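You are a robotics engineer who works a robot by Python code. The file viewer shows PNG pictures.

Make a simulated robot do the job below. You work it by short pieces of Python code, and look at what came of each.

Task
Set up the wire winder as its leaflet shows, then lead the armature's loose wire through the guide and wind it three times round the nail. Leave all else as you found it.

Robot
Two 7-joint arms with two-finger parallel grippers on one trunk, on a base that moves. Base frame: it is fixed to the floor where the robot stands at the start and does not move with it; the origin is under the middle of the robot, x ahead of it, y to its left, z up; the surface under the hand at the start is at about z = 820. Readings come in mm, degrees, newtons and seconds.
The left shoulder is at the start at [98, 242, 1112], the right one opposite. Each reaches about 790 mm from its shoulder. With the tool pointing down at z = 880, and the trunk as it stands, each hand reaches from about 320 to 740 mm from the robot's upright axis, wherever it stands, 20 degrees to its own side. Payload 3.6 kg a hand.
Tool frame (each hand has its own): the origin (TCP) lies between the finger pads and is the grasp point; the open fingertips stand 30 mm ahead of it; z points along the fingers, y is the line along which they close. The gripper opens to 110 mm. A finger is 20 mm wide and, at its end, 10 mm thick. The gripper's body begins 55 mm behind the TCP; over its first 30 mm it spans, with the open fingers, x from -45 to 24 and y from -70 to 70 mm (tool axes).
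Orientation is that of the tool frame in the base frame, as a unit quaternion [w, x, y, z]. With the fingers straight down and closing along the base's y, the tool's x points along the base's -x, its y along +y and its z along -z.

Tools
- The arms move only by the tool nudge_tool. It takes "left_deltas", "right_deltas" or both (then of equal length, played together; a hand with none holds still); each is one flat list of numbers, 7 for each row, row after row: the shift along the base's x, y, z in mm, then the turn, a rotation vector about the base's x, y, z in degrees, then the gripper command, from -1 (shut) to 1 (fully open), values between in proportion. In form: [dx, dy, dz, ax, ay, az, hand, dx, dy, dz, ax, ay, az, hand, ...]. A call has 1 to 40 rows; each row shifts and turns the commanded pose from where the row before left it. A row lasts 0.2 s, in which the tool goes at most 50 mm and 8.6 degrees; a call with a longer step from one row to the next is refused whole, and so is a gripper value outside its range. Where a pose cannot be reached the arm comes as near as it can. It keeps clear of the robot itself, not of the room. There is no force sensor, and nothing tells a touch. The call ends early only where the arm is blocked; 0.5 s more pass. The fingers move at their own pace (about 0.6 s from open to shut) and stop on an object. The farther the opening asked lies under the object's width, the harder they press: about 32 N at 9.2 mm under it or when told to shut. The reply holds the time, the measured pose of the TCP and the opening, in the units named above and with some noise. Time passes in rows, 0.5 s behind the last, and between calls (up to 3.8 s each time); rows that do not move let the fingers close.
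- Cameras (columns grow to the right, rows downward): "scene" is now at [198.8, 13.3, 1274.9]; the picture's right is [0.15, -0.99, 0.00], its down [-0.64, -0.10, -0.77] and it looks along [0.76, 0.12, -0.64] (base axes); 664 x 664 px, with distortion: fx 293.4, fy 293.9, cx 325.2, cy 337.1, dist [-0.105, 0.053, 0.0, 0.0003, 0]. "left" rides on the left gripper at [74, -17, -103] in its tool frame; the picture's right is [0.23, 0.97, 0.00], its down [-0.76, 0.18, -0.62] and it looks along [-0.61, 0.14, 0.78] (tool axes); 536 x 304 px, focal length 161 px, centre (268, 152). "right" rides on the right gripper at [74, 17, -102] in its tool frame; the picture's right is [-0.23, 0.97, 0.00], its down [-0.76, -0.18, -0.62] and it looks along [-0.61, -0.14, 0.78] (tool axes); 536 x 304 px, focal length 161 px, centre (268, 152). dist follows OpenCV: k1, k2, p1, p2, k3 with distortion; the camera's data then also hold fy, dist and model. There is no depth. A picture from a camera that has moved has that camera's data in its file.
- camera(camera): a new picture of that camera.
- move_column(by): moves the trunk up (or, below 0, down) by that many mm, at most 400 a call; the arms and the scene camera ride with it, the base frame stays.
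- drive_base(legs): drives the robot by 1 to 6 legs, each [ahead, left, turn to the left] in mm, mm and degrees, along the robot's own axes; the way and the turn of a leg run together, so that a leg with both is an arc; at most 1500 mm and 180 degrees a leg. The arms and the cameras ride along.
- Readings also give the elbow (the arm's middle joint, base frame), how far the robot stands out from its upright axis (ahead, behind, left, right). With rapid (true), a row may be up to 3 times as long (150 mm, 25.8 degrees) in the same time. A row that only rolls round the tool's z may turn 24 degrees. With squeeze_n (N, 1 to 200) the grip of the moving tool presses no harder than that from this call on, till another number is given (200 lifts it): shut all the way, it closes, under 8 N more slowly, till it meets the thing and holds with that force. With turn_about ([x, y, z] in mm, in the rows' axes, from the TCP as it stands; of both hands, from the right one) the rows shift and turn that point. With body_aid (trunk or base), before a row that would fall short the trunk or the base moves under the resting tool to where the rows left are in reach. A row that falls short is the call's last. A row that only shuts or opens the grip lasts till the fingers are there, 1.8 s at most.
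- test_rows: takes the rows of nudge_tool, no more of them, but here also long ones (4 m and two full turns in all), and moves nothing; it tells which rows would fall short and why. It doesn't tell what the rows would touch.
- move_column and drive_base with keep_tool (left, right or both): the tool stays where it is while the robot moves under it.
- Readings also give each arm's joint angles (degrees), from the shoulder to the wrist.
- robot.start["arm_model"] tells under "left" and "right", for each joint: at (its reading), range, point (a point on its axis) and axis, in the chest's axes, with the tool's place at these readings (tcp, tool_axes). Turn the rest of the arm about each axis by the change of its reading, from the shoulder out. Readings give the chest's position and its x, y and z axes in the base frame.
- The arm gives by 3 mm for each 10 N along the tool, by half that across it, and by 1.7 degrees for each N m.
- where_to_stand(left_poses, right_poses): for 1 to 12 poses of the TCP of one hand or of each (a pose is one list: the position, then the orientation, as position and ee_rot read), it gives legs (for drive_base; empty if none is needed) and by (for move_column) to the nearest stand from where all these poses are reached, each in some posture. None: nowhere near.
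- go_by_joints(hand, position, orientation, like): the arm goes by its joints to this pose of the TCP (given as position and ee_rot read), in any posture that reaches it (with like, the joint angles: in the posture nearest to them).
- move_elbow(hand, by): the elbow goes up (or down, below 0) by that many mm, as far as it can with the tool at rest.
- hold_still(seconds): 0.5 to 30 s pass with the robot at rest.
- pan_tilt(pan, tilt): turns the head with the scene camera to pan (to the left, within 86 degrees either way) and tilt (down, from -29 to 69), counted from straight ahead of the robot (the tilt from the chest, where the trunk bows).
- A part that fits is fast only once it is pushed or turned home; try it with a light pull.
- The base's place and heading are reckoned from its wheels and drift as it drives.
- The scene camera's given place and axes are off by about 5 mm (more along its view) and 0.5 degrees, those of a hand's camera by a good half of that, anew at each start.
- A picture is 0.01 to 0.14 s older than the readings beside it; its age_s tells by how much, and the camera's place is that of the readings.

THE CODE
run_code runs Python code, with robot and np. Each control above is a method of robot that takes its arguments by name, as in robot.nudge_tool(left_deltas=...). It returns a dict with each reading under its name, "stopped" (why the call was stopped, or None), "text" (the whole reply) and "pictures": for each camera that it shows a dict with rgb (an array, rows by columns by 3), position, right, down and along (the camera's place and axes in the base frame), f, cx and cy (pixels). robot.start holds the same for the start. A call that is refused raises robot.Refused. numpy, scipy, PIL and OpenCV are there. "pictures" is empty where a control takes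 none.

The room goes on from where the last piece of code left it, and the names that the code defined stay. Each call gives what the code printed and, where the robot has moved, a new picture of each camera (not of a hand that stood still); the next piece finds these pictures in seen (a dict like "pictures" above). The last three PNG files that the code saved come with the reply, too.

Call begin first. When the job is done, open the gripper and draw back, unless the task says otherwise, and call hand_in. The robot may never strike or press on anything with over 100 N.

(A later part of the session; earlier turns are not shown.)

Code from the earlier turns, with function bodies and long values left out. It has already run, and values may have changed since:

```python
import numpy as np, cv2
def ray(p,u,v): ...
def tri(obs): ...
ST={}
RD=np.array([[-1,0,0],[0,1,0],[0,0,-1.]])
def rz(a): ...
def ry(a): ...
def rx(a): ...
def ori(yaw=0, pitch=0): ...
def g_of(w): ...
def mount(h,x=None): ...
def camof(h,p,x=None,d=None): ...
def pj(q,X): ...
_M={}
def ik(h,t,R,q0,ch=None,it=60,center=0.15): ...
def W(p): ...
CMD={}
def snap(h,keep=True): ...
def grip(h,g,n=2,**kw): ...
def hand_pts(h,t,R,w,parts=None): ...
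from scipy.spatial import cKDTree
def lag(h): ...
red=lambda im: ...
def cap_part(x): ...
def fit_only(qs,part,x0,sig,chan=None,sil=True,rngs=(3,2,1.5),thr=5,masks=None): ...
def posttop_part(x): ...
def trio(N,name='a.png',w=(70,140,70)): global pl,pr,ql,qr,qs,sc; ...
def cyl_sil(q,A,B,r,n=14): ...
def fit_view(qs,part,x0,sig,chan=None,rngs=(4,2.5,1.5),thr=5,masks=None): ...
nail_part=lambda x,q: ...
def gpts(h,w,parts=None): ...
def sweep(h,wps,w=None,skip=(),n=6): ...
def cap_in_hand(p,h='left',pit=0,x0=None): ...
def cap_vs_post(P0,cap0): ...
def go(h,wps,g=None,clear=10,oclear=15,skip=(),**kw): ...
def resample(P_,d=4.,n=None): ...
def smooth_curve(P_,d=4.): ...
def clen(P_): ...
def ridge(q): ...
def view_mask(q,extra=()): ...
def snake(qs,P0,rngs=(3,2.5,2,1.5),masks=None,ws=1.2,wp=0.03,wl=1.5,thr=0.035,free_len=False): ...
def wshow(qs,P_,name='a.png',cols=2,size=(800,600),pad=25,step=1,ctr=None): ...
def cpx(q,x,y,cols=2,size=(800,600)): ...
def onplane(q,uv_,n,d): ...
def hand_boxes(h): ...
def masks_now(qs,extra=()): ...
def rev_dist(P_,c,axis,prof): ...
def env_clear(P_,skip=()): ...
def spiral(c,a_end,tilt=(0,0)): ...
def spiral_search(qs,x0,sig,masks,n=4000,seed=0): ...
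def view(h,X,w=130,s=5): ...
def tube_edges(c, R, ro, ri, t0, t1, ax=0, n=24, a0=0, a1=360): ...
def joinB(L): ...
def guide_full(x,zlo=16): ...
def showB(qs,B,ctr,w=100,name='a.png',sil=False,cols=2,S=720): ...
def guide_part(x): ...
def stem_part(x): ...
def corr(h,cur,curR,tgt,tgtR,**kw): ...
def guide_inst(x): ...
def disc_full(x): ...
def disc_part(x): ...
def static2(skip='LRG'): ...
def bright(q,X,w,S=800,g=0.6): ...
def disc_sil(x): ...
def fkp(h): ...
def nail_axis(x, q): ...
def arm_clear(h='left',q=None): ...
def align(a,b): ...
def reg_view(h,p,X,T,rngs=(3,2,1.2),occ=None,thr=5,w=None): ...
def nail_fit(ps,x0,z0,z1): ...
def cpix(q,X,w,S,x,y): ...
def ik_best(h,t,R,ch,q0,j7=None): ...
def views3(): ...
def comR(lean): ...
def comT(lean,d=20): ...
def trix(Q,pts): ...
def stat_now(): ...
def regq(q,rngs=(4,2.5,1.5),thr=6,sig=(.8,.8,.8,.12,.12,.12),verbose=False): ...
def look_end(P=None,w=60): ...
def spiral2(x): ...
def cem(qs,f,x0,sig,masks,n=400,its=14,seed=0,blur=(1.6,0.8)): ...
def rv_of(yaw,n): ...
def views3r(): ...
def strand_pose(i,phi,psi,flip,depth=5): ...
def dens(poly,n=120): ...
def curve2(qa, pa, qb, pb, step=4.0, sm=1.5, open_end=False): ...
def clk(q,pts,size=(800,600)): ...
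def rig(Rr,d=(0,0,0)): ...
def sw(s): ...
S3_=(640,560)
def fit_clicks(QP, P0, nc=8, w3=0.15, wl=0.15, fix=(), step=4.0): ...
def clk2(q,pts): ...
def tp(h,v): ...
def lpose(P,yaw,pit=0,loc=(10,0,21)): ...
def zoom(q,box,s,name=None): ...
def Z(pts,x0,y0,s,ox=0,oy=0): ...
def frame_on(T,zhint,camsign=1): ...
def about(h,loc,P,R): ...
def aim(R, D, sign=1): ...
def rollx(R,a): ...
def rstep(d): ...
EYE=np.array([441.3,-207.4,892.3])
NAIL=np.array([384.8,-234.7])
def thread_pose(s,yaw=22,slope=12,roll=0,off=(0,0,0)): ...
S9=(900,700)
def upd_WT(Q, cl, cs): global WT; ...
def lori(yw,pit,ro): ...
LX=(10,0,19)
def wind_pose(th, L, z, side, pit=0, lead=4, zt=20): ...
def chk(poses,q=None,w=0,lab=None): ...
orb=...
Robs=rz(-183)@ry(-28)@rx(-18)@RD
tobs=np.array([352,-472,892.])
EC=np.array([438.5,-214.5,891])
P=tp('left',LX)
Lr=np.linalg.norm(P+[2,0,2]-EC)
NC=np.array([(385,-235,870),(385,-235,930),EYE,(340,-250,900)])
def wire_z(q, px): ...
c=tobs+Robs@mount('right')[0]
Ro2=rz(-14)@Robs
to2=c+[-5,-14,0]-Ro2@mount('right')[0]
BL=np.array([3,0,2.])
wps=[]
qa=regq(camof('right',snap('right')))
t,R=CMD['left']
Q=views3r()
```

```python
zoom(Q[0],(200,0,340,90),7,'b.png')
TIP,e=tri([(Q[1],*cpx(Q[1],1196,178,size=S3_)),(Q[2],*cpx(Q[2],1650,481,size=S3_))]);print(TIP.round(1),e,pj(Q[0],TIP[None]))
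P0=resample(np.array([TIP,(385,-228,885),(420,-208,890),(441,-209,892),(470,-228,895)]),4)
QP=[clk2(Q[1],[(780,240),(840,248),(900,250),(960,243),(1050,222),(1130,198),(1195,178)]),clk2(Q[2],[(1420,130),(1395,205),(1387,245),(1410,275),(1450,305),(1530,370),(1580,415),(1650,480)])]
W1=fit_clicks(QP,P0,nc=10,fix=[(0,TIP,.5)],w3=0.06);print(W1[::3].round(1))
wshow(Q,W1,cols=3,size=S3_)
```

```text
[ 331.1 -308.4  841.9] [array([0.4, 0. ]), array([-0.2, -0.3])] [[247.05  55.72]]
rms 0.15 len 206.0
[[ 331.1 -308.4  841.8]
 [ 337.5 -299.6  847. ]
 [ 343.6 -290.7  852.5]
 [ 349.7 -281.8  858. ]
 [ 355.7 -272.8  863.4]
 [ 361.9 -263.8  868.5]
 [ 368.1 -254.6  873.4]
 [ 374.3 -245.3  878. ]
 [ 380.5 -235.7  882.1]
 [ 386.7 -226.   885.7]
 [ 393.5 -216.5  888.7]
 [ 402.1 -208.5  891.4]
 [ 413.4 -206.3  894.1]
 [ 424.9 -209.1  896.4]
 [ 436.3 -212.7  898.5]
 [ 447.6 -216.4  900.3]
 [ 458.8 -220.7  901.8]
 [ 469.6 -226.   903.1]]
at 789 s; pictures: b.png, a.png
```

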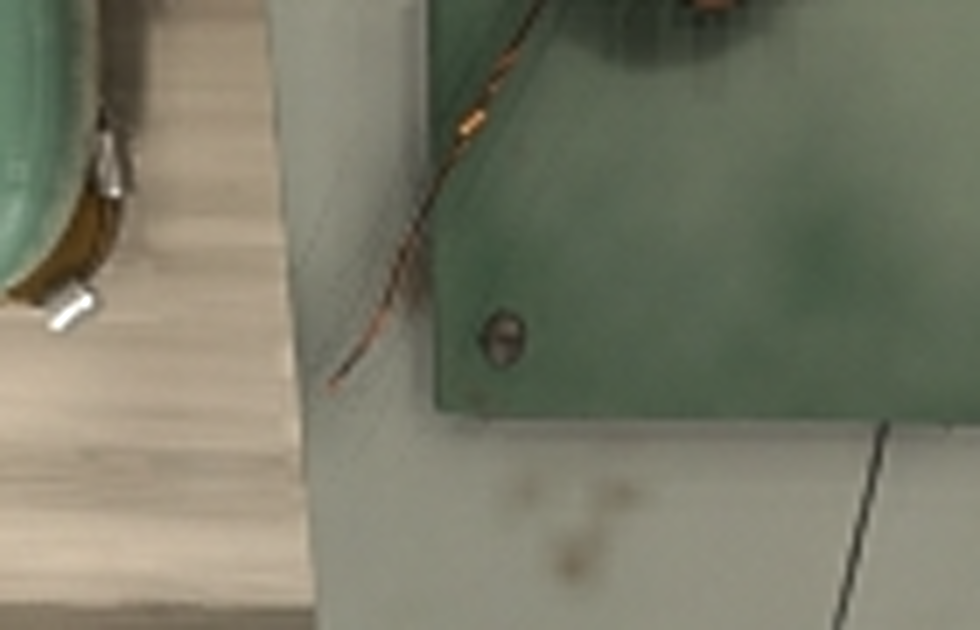

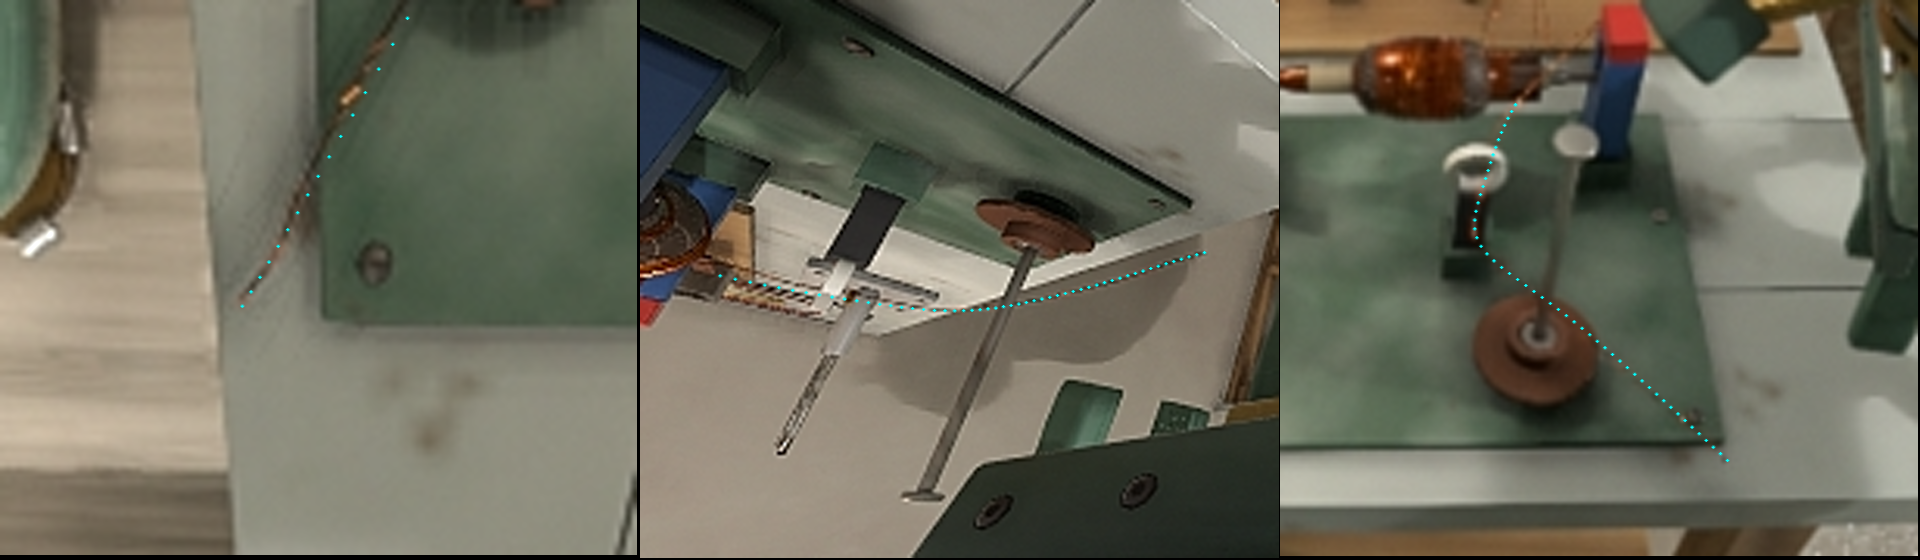

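```python
i=10;G=W1[i];T=W1[i-3]-W1[i+3];th0=np.degrees(np.arctan2(T[1],T[0]))%360;print(G.round(1),th0,np.degrees(np.arcsin(T[2]/np.linalg.norm(T))))
Rg=ori(th0-180,38);tg=G-Rg@np.array([0,0,19.])
q=np.array(ST['left_joint angles']);q[6]-=190
RT=cKDTree(hand_pts('right',*CMD['right'],16))
q=chk([(tg-Rg[:,2]*50,Rg),(tg,Rg)],q,w=30);print(RT.query(hand_pts('left',tg-Rg[:,2]*50,Rg,30))[0].min(),RT.query(hand_pts('left',tg,Rg,30))[0].min())
S1=[(238,58,880,-28),(243,74,895,-16),(255,78,900,-12),(275,76.5,906,-8),(295,75,917,-2),(315,73.5,924,0),(335,72,924,0),(355,70.5,924,0),(375,69,924,0),(395,67.5,924,0),(415,66,924,0),(435,64.5,922,-2),(455,63,920,-2)]
ps=[wind_pose(th,L,z,'out',p) for th,L,z,p in S1];chk(ps,q,lab=[s[0] for s in S1]);print([round(RT.query(hand_pts('left',t,R,0))[0].min()) for t,R in ps])
```

```text
[ 351.7 -278.8  859.8] 235.9262829773565 -26.529940388112912
0 [ 328. -314.  914.] [ 105.  -23. -109.   66. -145.  135.  -76.] 128.1 0 57 table 300
1 [ 345. -288.  875.] [ 100.  -23. -113.   67. -146.  130.  -73.] 85.1 0 17 boss 291
39.61347879347624 50.3638077576281
238 [ 343. -298.  893.] [ 103.  -23. -108.   68. -134.  122.  -66.] 49.9 0 33 boss 297
243 [ 342. -313.  911.] [ 106.  -23. -104.   69. -121.  111.  -57.] 2.4 0 50 nailh 303
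255 [ 359. -323.  917.] [ 105.  -23. -103.   62. -119.  111.  -52.] 6.5 0 50 nailh 302
275 [ 390. -324.  924.] [ 104.  -23. -101.   54. -116.  109.  -40.] 0.0 0 44 nailh 301
295 [ 419. -313.  937.] [ 105.  -18. -100.   56. -112.  103.  -20.] 0.0 5 36 nailh 282
315 [ 442. -296.  944.] [ 106.  -14. -100.   57. -111.  101.   -2.] 0.0 9 32 postR 269
335 [ 458. -272.  944.] [ 107.  -11. -101.   58. -110.  100.   16.] 0.0 12 17 postR 254
355 [ 465. -244.  944.] [ 107.   -6. -101.   63. -109.   99.   37.] 0.0 17 18 postR 234
375 [ 462. -217.  944.] [ 108.   -0. -102.   71. -109.   98.   59.] 0.0 23 10 ring 214
395 [ 450. -192.  944.] [ 109.    5. -102.   79. -109.   96.   82.] 0.0 28 8 ring 198
415 [ 431. -174.  944.] [ 110.   10. -102.   87. -110.   96.  106.] 0.0 33 11 ring 185
435 [ 407. -163.  942.] [ 107.   15.  -99.   96. -113.   97.  130.] 0.0 38 31 ring 163
455 [ 381. -161.  940.] [ 100.   17.  -90.  103. -125.  107.  151.] 0.0 21 30 nailh 130
[42, 29, 11, 12, 65, 84, 117, 137, 163, 191, 210, 225, 226]
at 789 s; pictures: none, as the robot has not moved
```

```python
def chk(poses,q=None,w=0,lab=None,h='left'):
    q=np.array(ST[h+'_joint angles'] if q is None else q,float)
    for k,(t,R) in enumerate(poses):
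        q,err,mar,elb=ik(h,t,R,q);ec=env_clear(hand_pts(h,t,R,w))
        print(lab[k] if lab is not None else k,t.round(),q.round(),round(err,1),round(mar),round(ec[0]),ec[1],arm_clear('left',q)[0] if h=='left' else elb.round())
    return q
q=np.array(ST['right_joint angles']);q[6]=150;print(_M['right'][5].T)
q=chk([(tg-Rg[:,2]*50,Rg),(tg,Rg)],q,w=30,h='right')
S2=S1+[(th,63-(th-455)*0.075,920,-2) for th in range(475,600,20)]
chk([wind_pose(th,L,z,'out',p) for th,L,z,p in S2],q,lab=[s[0] for s in S2],h='right')
```

```text
[[ -66.  -23. -147.    2. -164. -164. -172.]
 [ 170.  147.  147.  144.  164.  164.  172.]]
0 [ 328. -314.  914.] [  31.   46.  -29.  142. -153.   98.  156.] 0.0 2 57 table [ 121. -628.  934.]
1 [ 345. -288.  875.] [  30.   40.  -36.  135. -160.   94.  155.] 0.0 4 17 boss [ 125. -602.  912.]
238 [ 343. -298.  893.] [  49.   46.  -48.  133. -151.  101.  155.] 0.0 11 33 boss [ 178. -621.  965.]
243 [ 342. -313.  911.] [  69.   47.  -63.  130. -142.  108.  153.] 0.0 14 50 nailh [ 223. -625. 1027.]
255 [ 359. -323.  917.] [  83.   48.  -76.  124. -131.  103.  142.] 0.0 20 50 nailh [ 240. -627. 1073.]
275 [ 390. -324.  924.] [  98.   44.  -91.  113. -119.   98.  120.] 0.0 31 44 nailh [ 265. -609. 1123.]
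295 [ 419. -313.  937.] [ 107.   36. -100.  105. -115.   97.   99.] 0.0 39 36 nailh [ 288. -574. 1163.]
315 [ 442. -296.  944.] [ 110.   30. -103.   98. -112.   97.   78.] 0.0 44 32 postR [ 302. -545. 1178.]
335 [ 458. -272.  944.] [ 110.   25. -104.   92. -111.   96.   57.] 0.0 43 17 postR [ 313. -518. 1180.]
355 [ 465. -244.  944.] [ 110.   19. -104.   87. -110.   96.   38.] 0.0 42 18 postR [ 321. -491. 1180.]
375 [ 462. -217.  944.] [ 110.   15. -104.   85. -109.   95.   20.] 0.0 38 10 ring [ 326. -468. 1181.]
395 [ 450. -192.  944.] [ 110.   12. -104.   85. -108.   95.    3.] 0.0 35 8 ring [ 329. -451. 1182.]
415 [ 431. -174.  944.] [ 111.   10. -103.   88. -108.   94.  -12.] 0.0 33 11 ring [ 330. -441. 1184.]
435 [ 407. -163.  942.] [ 111.    8. -104.   90. -108.   95.  -28.] 0.0 31 31 ring [ 330. -429. 1188.]
455 [ 381. -161.  940.] [ 112.    8. -104.   97. -109.   94.  -42.] 0.0 31 30 nailh [ 329. -433. 1192.]
475 [ 357. -168.  940.] [ 113.   10. -104.  104. -110.   92.  -56.] 0.0 33 28 nailh [ 327. -443. 1197.]
495 [ 337. -183.  940.] [ 114.   13. -105.  111. -110.   91.  -71.] 0.0 33 27 nailh [ 324. -459. 1201.]
515 [ 323. -203.  940.] [ 115.   17. -105.  117. -111.   90.  -89.] 0.0 27 27 nailh [ 320. -481. 1203.]
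535 [ 318. -226.  940.] [ 115.   22. -106.  121. -112.   89. -108.] 0.0 23 27 nailh [ 313. -506. 1205.]
555 [ 320. -249.  940.] [ 117.   27. -108.  124. -111.   86. -130.] 0.0 20 26 nailh [ 303. -529. 1210.]
575 [ 330. -270.  940.] [ 121.   30. -113.  124. -107.   81. -153.] 0.0 19 25 nailh [ 291. -545. 1226.]
595 [ 346. -285.  940.] [ 129.   28. -124.  122.  -97.   70. -172.] 13.8 0 24 nailh [ 279. -541. 1260.]
at 789 s; pictures: none, as the robot has not moved
```

```python
orbR=[wind_pose(th,70,924,'out',5) for th in range(240,580,20)]
OT=cKDTree(np.vstack([hand_pts('right',t,R,20)[::2] for t,R in orbR]))
for tt,ang in [((362,10,892),(197,28,18)),((350,5,885),(190,25,10)),((330,0,885),(200,20,10)),((300,-20,885),(205,25,5))]:
    R=rz(ang[0])@ry(-ang[1])@rx(ang[2])@RD;t=np.array(tt,float);q=np.array([110,35,-100,115,-105,80,80.]);q,err,mar,elb=ik('left',t,R,q)
    c,cR=mount('left');Y=(R@cR).T@(np.array([[385,-235,900],EYE])-(t+R@c)).T
    print(tt,q.round(),round(err),round(mar),arm_clear('left',q),env_clear(hand_pts('left',t,R,30)),OT.query(hand_pts('left',t,R,30))[0].min().round(),(t+R@c).round(),(268+161*Y[0]/Y[2]).round(),(152+161*Y[1]/Y[2]).round())
```

```text
(362, 10, 892) [ 92.  53. -95. 105. -91.  87.  42.] 0 39 (56, array([ 234.,  301., 1105.])) (np.float64(28.292147236676556), 'table') 71.0 [452.  90. 941.] [397. 440.] [161. 140.]
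(350, 5, 885) [ 96.  48. -99. 106. -98.  94.  38.] 0 38 (74, array([ 256.,  281., 1115.])) (np.float64(23.06318193331549), 'table') 52.0 [451.  60. 945.] [459. 530.] [174. 145.]
(330, 0, 885) [  95.   53.  -98.  117. -103.   86.   58.] 0 27 (90, array([ 237.,  300., 1113.])) (np.float64(22.80130658310357), 'table') 49.0 [415.  70. 955.] [439. 500.] [180. 151.]
(300, -20, 885) [  94.   50.  -98.  119. -101.   88.   66.] 0 25 (96, array([ 248.,  288., 1108.])) (np.float64(31.79809062732079), 'table') 35.0 [388.  52. 948.] [462. 556.] [188. 162.]
at 789 s; pictures: none, as the robot has not moved
```

```python
RoL=rz(193)@ry(-23)@rx(10)@RD;toL=np.array([342,2,888.])
t,R=CMD['left']
go('left',[(t+[-20,20,70],None),((320,-150,1020),ori(220,8)),(toL+[0,0,70],RoL),(toL,RoL)],step=30);print(arm_clear())
Rg=ori(th0-180,28);tg=G-Rg@np.array([0,0,19.]);BR=np.array([0,-2,0.])
q=np.array(ST['right_joint angles']);q[6]=150;chk([(tg-Rg[:,2]*45,Rg),(tg,Rg)],q,w=30,h='right')
go('right',[((350,-430,940),ori(-235,20)),((335,-370,935),ori(-270,22)),(tg-BR-Rg[:,2]*45,Rg)],g=g_of(30),step=25)
Q=views3r()
wshow(Q,W1,cols=3,size=S3_)
```

```text
sweep [(65, 'nailh', 60), (27, 'nailh', 108), (72, 'kit2c', 263), (26, 'table', 387)]
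left at [346.6   2.  889. ] w=29.9 err [4.6 0.  1. ] rot [-0.6 -0.1  0.2] j [93.2, 49.7, -94.5, 109.9, -101.2, 93.9, 43.9]
(77, array([ 248.,  289., 1106.]))
0 [ 335. -304.  916.] [  50.   46.  -45.  138. -154.  108.  161.] 0.0 6 58 nail [ 181. -622.  969.]
1 [ 347. -286.  877.] [  46.   42.  -49.  133. -159.  103.  161.] 0.0 5 16 boss [ 178. -606.  949.]
sweep [(47, 'table', 352), (76, 'table', 309), (56, 'nail', 237)]
right at [ 336.  -303.6  917.3] w=29.9 err [ 1.2 -2.   1. ] rot [-0.2 -0.1 -0.1] j [62.5, 51.9, -60.4, 137.5, -145.6, 94.4, 172.3]
at 797 s; pictures: scene, right, left, a.png
```

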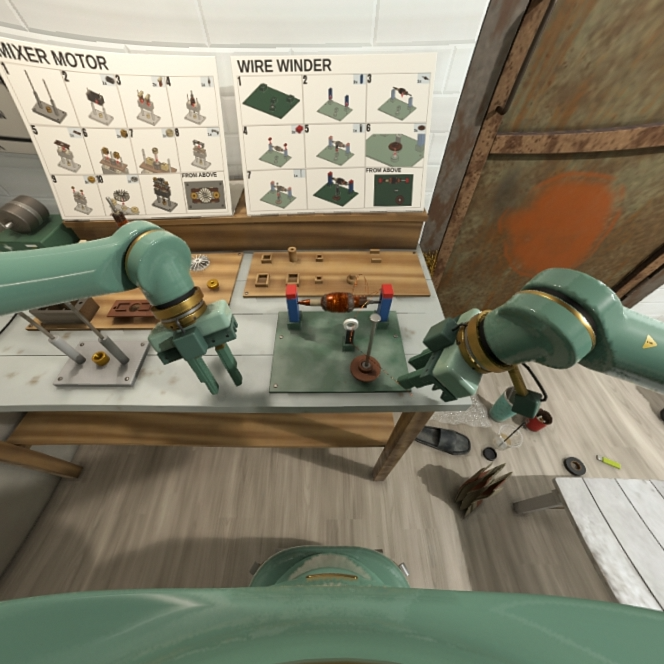

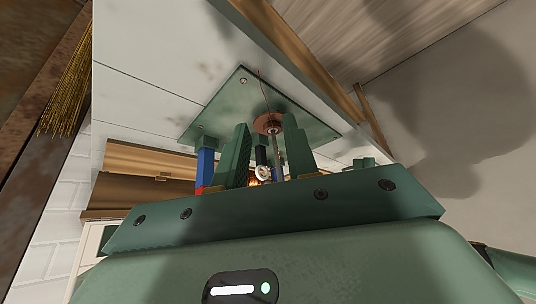

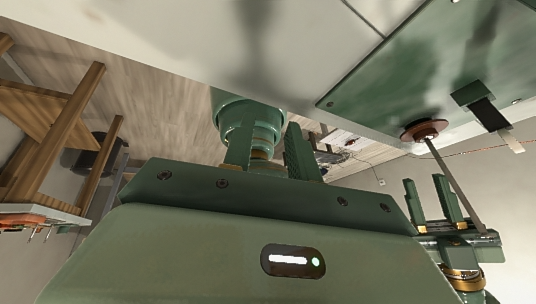

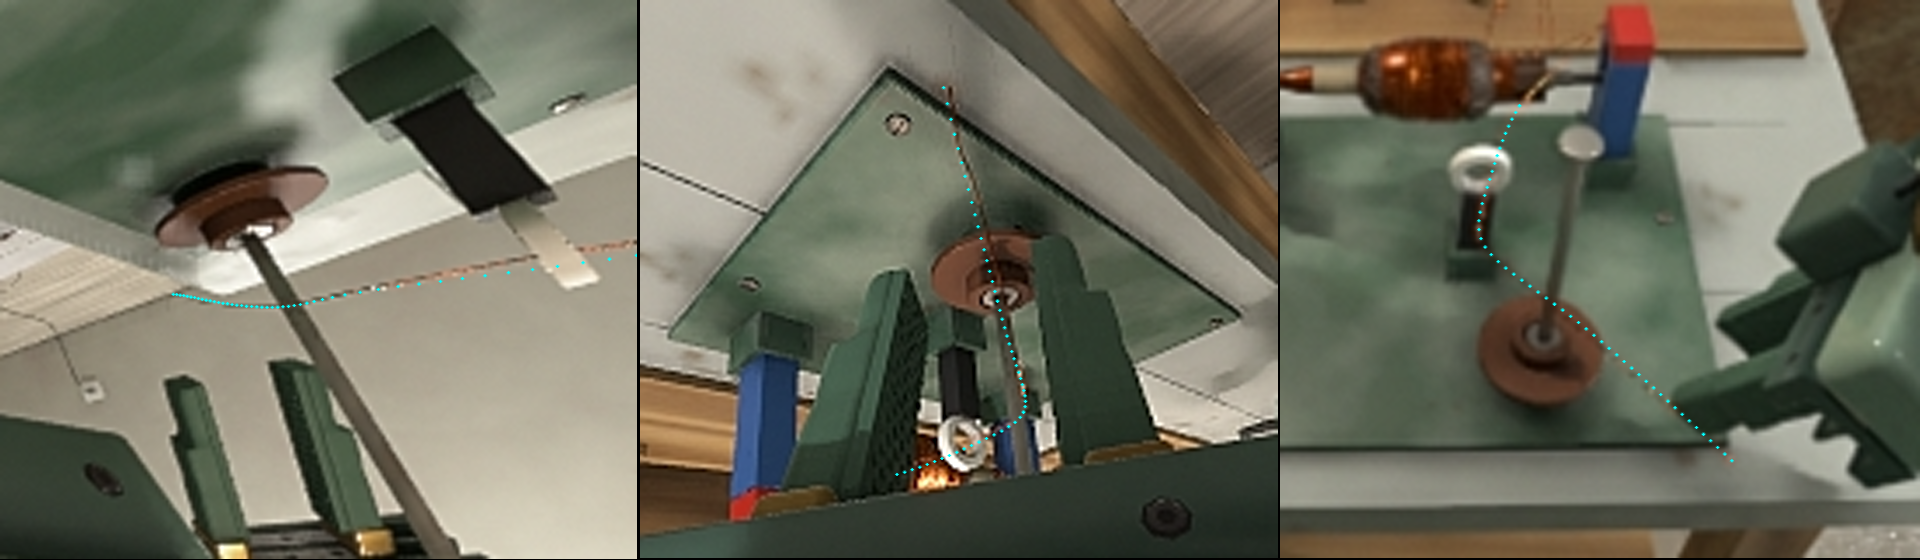

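```python
go('right',[(tg-BR,Rg)],step=10,clear=8)
q=regq(camof('right',snap('right')));print('wire in tool',((W1[6:15:2]-q['t'])@q['R']).round(1))
grip('right',-1,6,squeeze_n=8)
q2=regq(camof('right',snap('right')))
Pin=q['t']+q['R']@np.array([-10,0,19.]);print(Pin.round(1),np.linalg.norm(Pin[:2]-NAIL).round(1))
wps=[]
for th,L,z,p in [(240,60,880,-18),(246,73,894,-6),(258,77,900,-1)]:
    t,R=wind_pose(th,L,z,'out',p,zt=19);wps.append((t-BR,R))
go('right',wps,step=5,astep=3,clear=8);print(lag('right').round(1))
Q=views3r()
wshow([q2]+Q,None,cols=2,size=(800,560),ctr=np.vstack([NC,(360,-340,900)]))
```

```text
sweep [(16, 'boss', 219)]
right at [ 346.2 -286.5  877.6] w=29.9 err [-0.5 -2.3  1. ] rot [-0.2 -0.  -0. ] j [58.5, 47.9, -63.8, 132.6, -151.3, 90.7, 172.4]
wire in tool [[ 14.7  -0.3  19.4]
 [  6.7  -0.3  19.5]
 [ -1.4  -0.3  19.6]
 [ -9.5  -0.3  19.8]
 [-17.5  -0.3  20.2]]
right width 0.9
[ 355.5 -272.6  864.4] 47.9
sweep [(15, 'boss', 221), (32, 'nailh', 221), (31, 'nailh', 221)]
right at [ 364.5 -320.3  920.2] w=0.9 err [ 0.5 -2.7  1.4] rot [ 0.1  0.1 -0.3] j [86.7, 40.6, -79.3, 118.9, -137.8, 117.1, 135.3]
[ 0.1 -2.4  1.6]
at 804 s; pictures: scene, right, a.png
```

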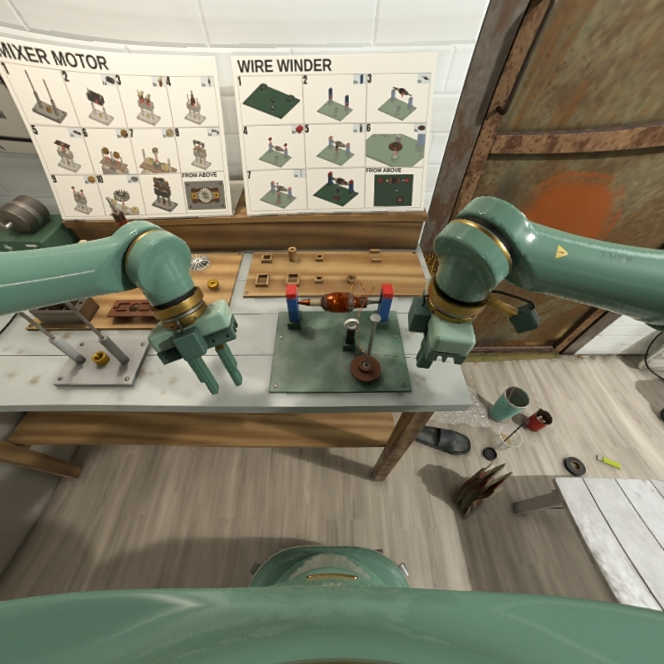

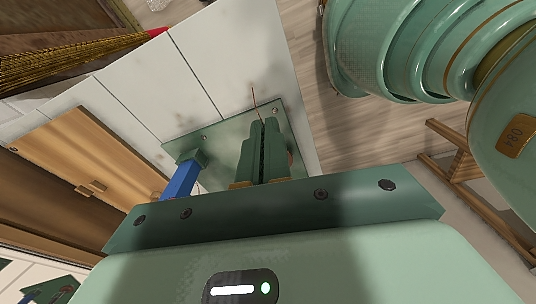

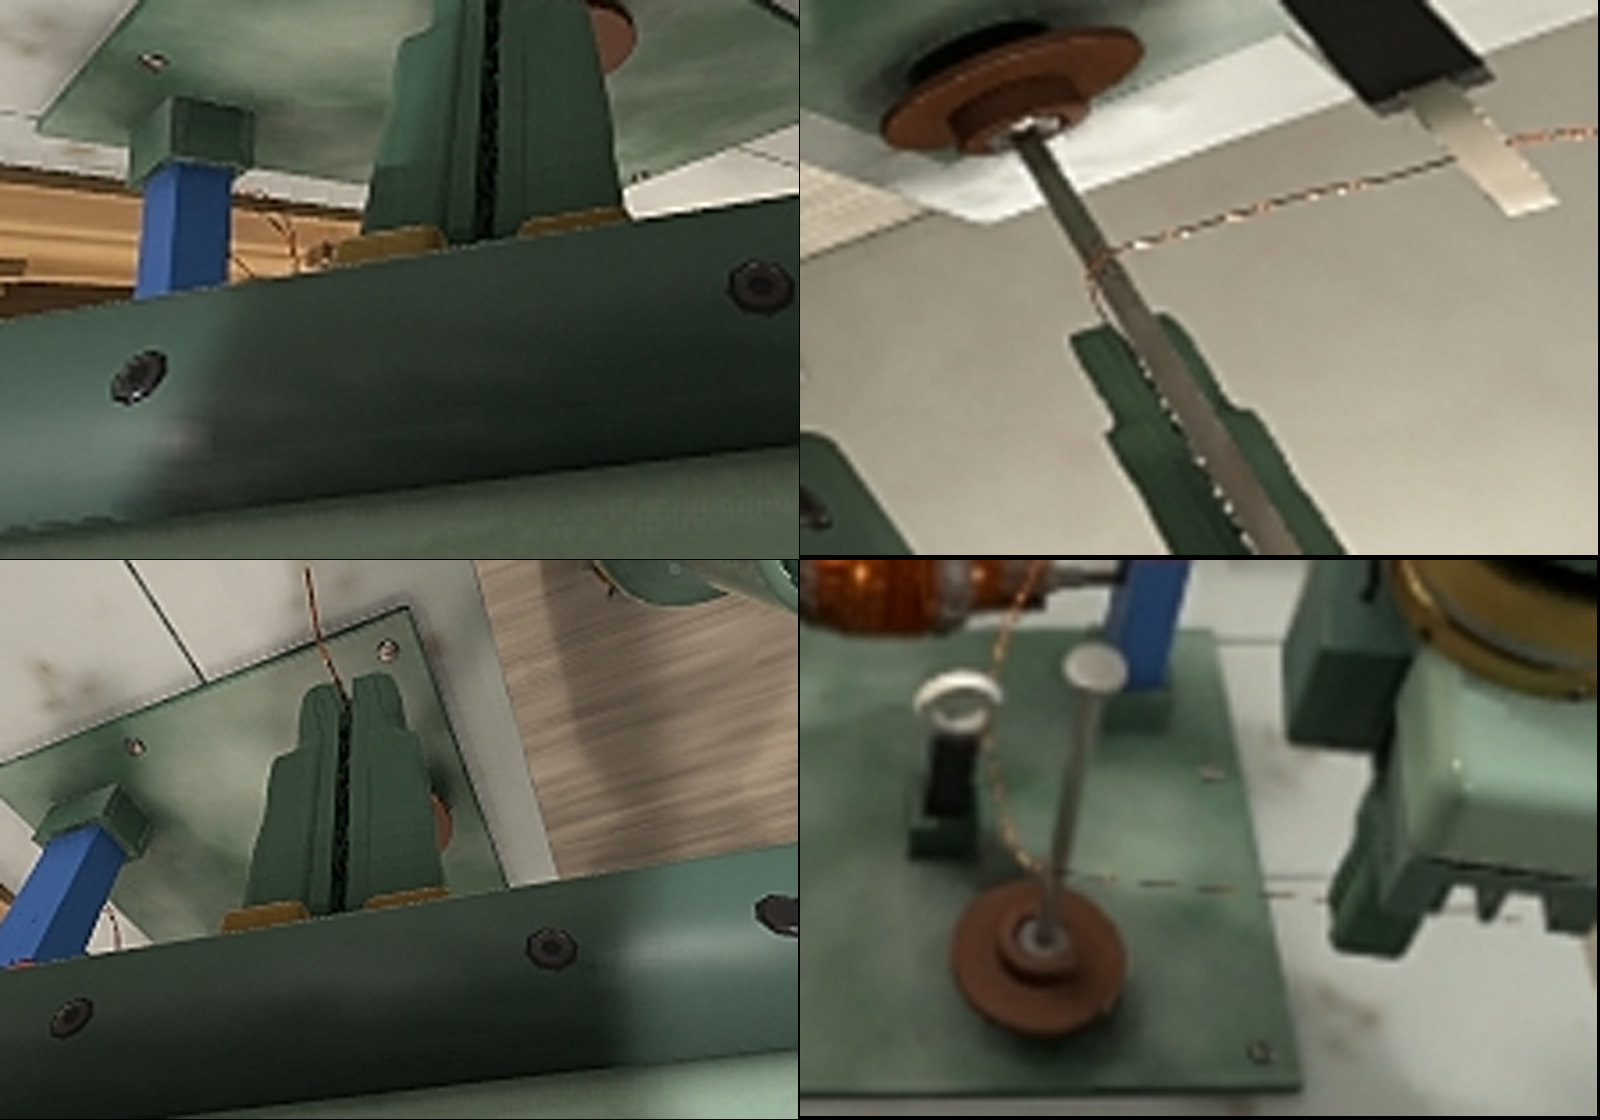

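```python
def stroke(h,S,side,bias,zt=19,lead=4,show=True,clear=6):
    wps=[]
    for th,L,z,p in S:
        t,R=wind_pose(th,L,z,side,p,lead=lead,zt=zt);wps.append((t-bias,R))
    go(h,wps,step=9,astep=5,clear=clear);l=lag(h)-bias;a=np.radians(S[-1][0]);print('radial lag',round(float(l[:2]@[np.cos(a),np.sin(a)]),1),l.round(1),ST[h+'_grip_width'])
BR=np.array([0,-2,1.])
stroke('right',[(262,86,901,0),(277,85,906,2),(292,84,914,5),(307,82.5,924,8),(322,81,931,10)],'out',BR)
Q=views3r()
NC2=np.array([(385,-235,870),(385,-235,935),EYE,(360,-250,900)])
wshow([Q[0],Q[2]],None,cols=2,size=S9,ctr=NC2,pad=20)
```

```text
sweep [(32, 'nailh', 227), (34, 'nailh', 236), (30, 'nailh', 225), (28, 'nailh', 213), (18, 'postR', 192)]
right at [ 452.6 -290.9  951. ] w=0.9 err [ 0.6 -2.   0.6] rot [-0.1  0.   0. ] j [103.6, 28.7, -93.7, 101.2, -133.0, 109.4, 70.9]
radial lag 0.4 [-0.1 -0.8  0.1] 0.9
at 808 s; pictures: scene, right, a.png
```

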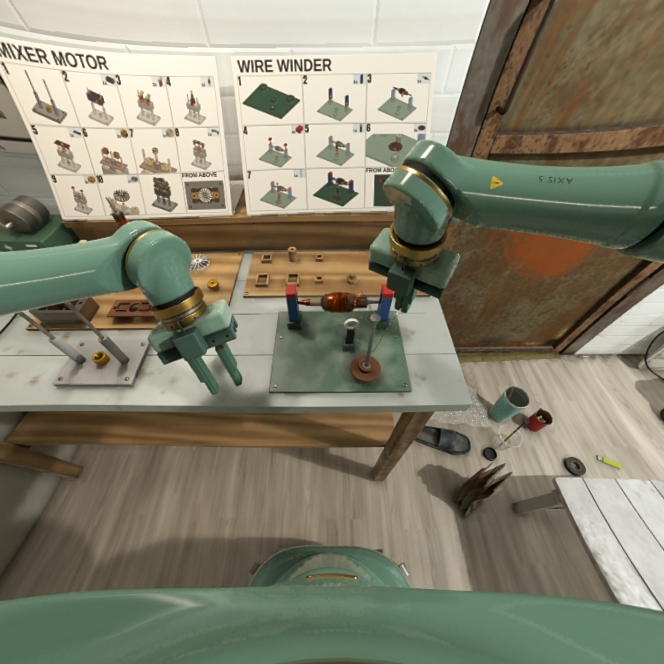

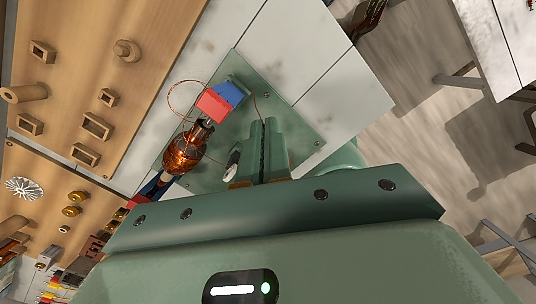

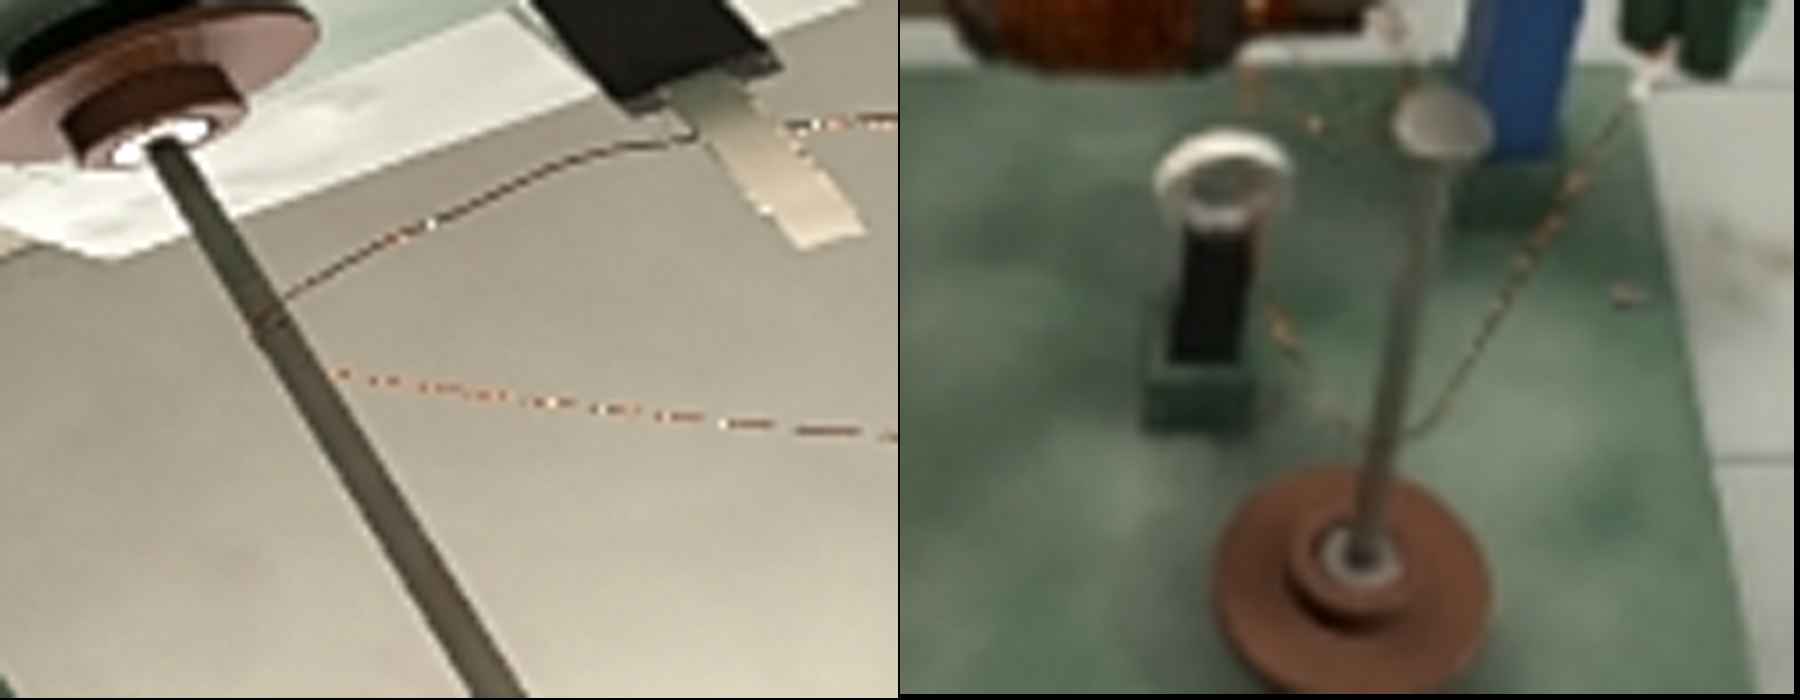

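```python
stroke('right',[(337,79.5,933,10),(352,78,932,10),(367,76.5,930,10),(382,75,928,10),(397,73.5,927,10),(412,72,926,10)],'out',BR)
Q=views3r()
wshow([Q[0],Q[2]],None,cols=2,size=S9,ctr=NC2,pad=20)
```

```text
sweep [(8, 'postR', 174), (8, 'postR', 157), (13, 'postR', 143), (13, 'ring', 126), (11, 'ring', 107), (11, 'ring', 94)]
right at [ 437.6 -176.2  946. ] w=0.9 err [ 2.2 -3.6  0.6] rot [-0.2  0.3 -0.2] j [104.8, 16.7, -95.9, 94.8, -117.0, 90.4, -4.6]
radial lag -0.4 [ 1.3 -1.5  0.3] 0.9
at 813 s; pictures: scene, right, a.png
```

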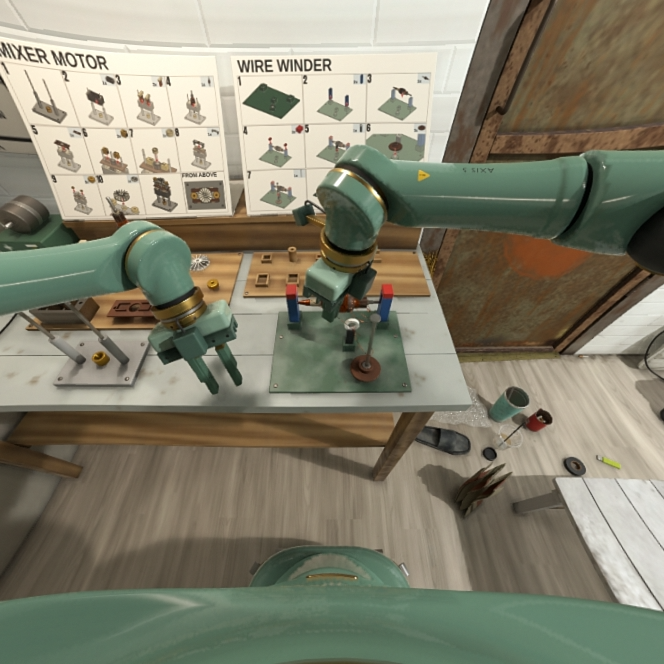

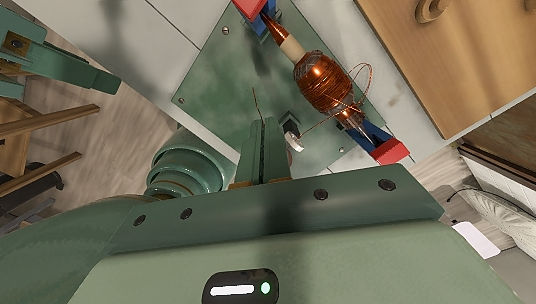

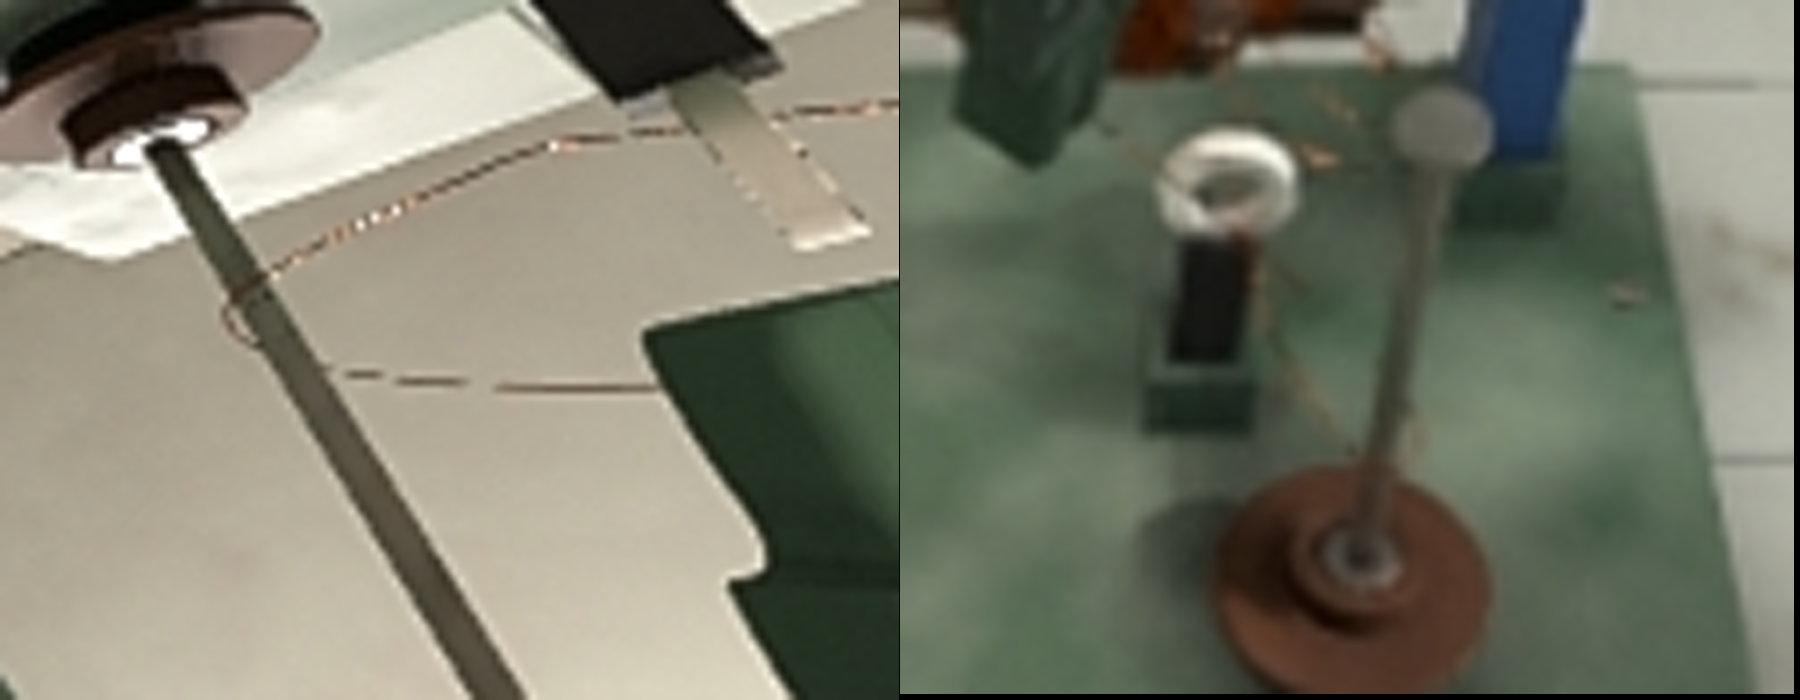

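```python
stroke('right',[(427,71,923,8),(442,70,918,5),(457,69,913,2),(472,68,910,0),(487,66.8,908,0),(502,65.6,908,0),(517,64.4,908,0),(532,63.2,908,0),(547,62,908,0)],'out',BR)
Q=views3r()
wshow([Q[0],Q[2]],None,cols=2,size=S9,ctr=NC2,pad=20)
```

```text
sweep [(16, 'ring', 84), (23, 'nailh', 53), (24, 'nailh', 31), (24, 'nailh', 28), (21, 'nailh', 37), (20, 'nailh', 69), (19, 'nailh', 82), (19, 'nailh', 105), (17, 'nailh', 120)]
right at [ 312.4 -241.1  927.9] w=0.9 err [-0.6 -2.3  1.9] rot [0.  0.1 0.1] j [118.3, 23.5, -112.2, 122.9, -107.6, 81.7, -119.7]
radial lag 0.5 [-0.4 -1.1  1.1] 0.9
at 820 s; pictures: scene, right, a.png
```

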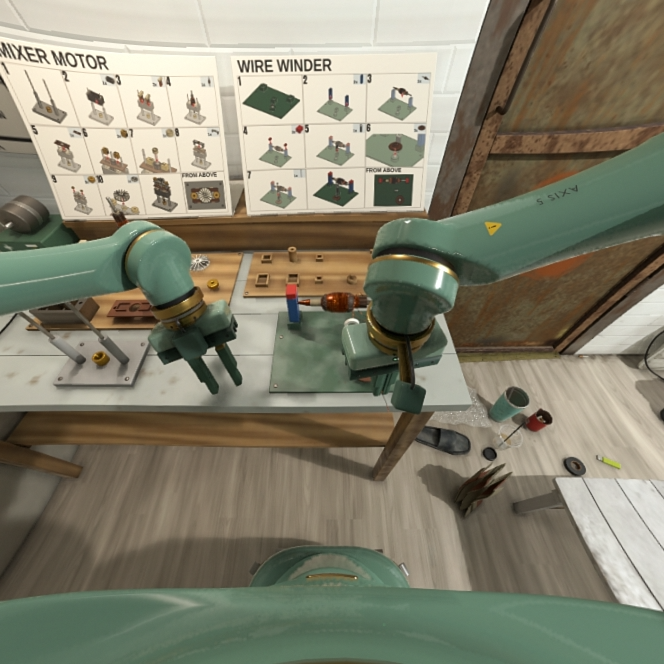

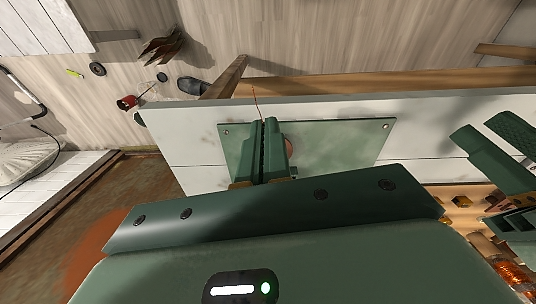

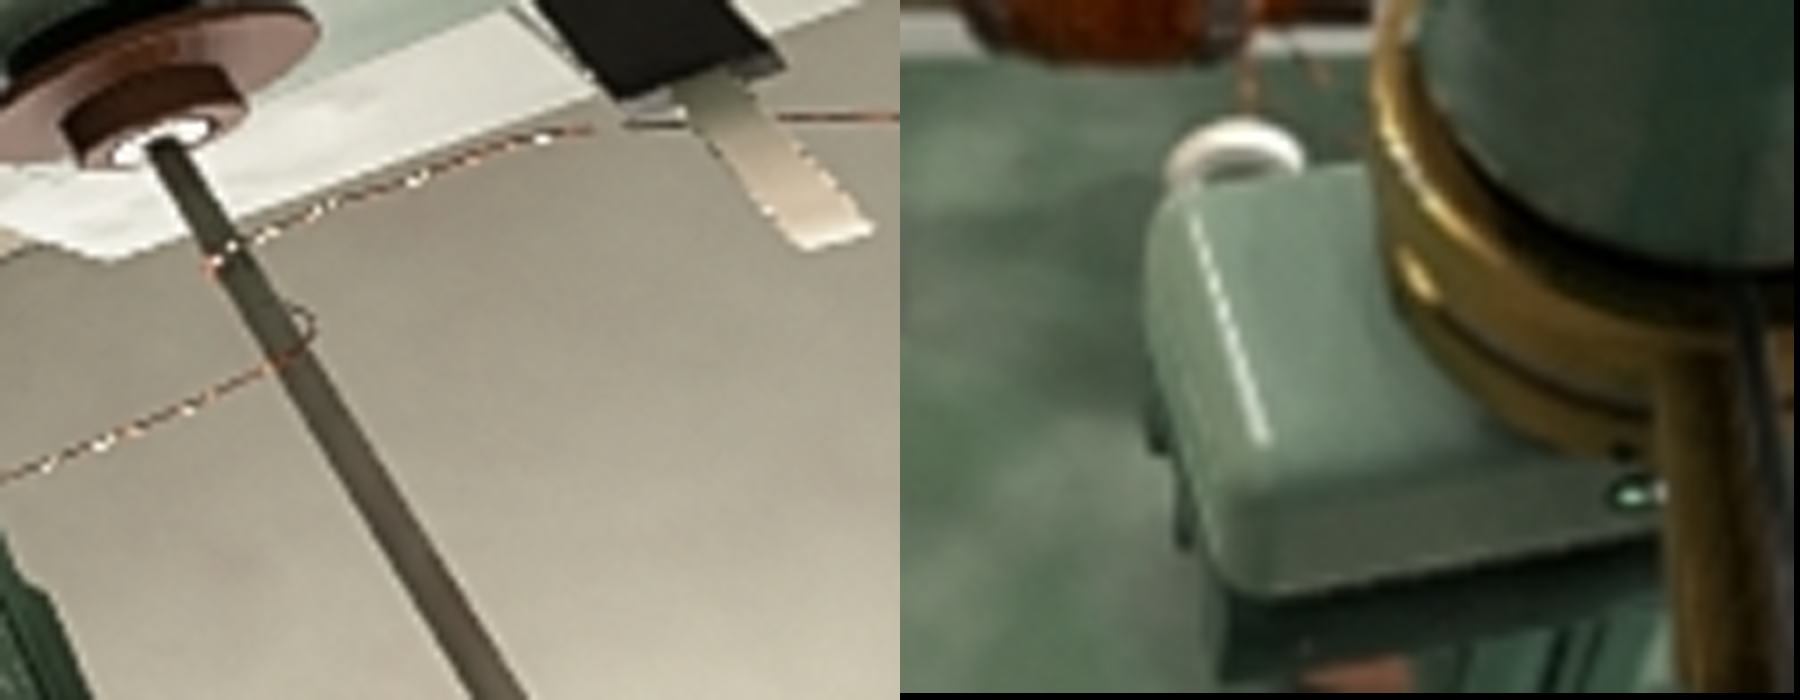

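```python
stroke('right',[(558,61,907,0),(570,60,906,0)],'out',BR)
stroke('right',[(555,60,906,0),(542,60.5,906,0)],'out',BR,lead=0)
qa=regq(camof('left',snap('left')))
grip('right',g_of(26),5)
t,R=CMD['right'];go('right',[(t+[-4,0,35],R)],step=8)
robot.hold_still(seconds=0.5)
Q=views3r()
wshow([qa]+Q,None,cols=2,size=(800,560),ctr=np.vstack([NC2,(290,-200,890)]),pad=20)
```

```text
sweep [(15, 'nailh', 134), (12, 'nailh', 147)]
right at [ 322.5 -269.9  924.7] w=0.9 err [-0.4 -4.5  0.7] rot [ 0.4 -0.1  0.2] j [120.5, 27.8, -116.1, 124.0, -106.6, 78.7, -145.9]
radial lag 1.8 [-0.7 -2.4 -0.2] 0.9
sweep [(12, 'nailh', 140), (14, 'nailh', 127)]
right at [ 313.4 -235.5  923.8] w=0.9 err [-0.8 -3.7 -0.2] rot [-0.  -0.1 -0.1] j [117.0, 22.4, -111.4, 122.2, -108.8, 82.5, -109.9]
radial lag 1.2 [-1.1 -2.1 -0.6] 0.9
right width 26.2
sweep [(20, 'nailh', 127)]
right at [ 311.7 -237.   961. ] w=26.2 err [ 1.5 -5.2  2. ] rot [-0.  -0.2 -0.1] j [121.0, 23.6, -108.2, 123.0, -104.4, 85.7, -112.5]
at 827 s; pictures: scene, right, a.png
```

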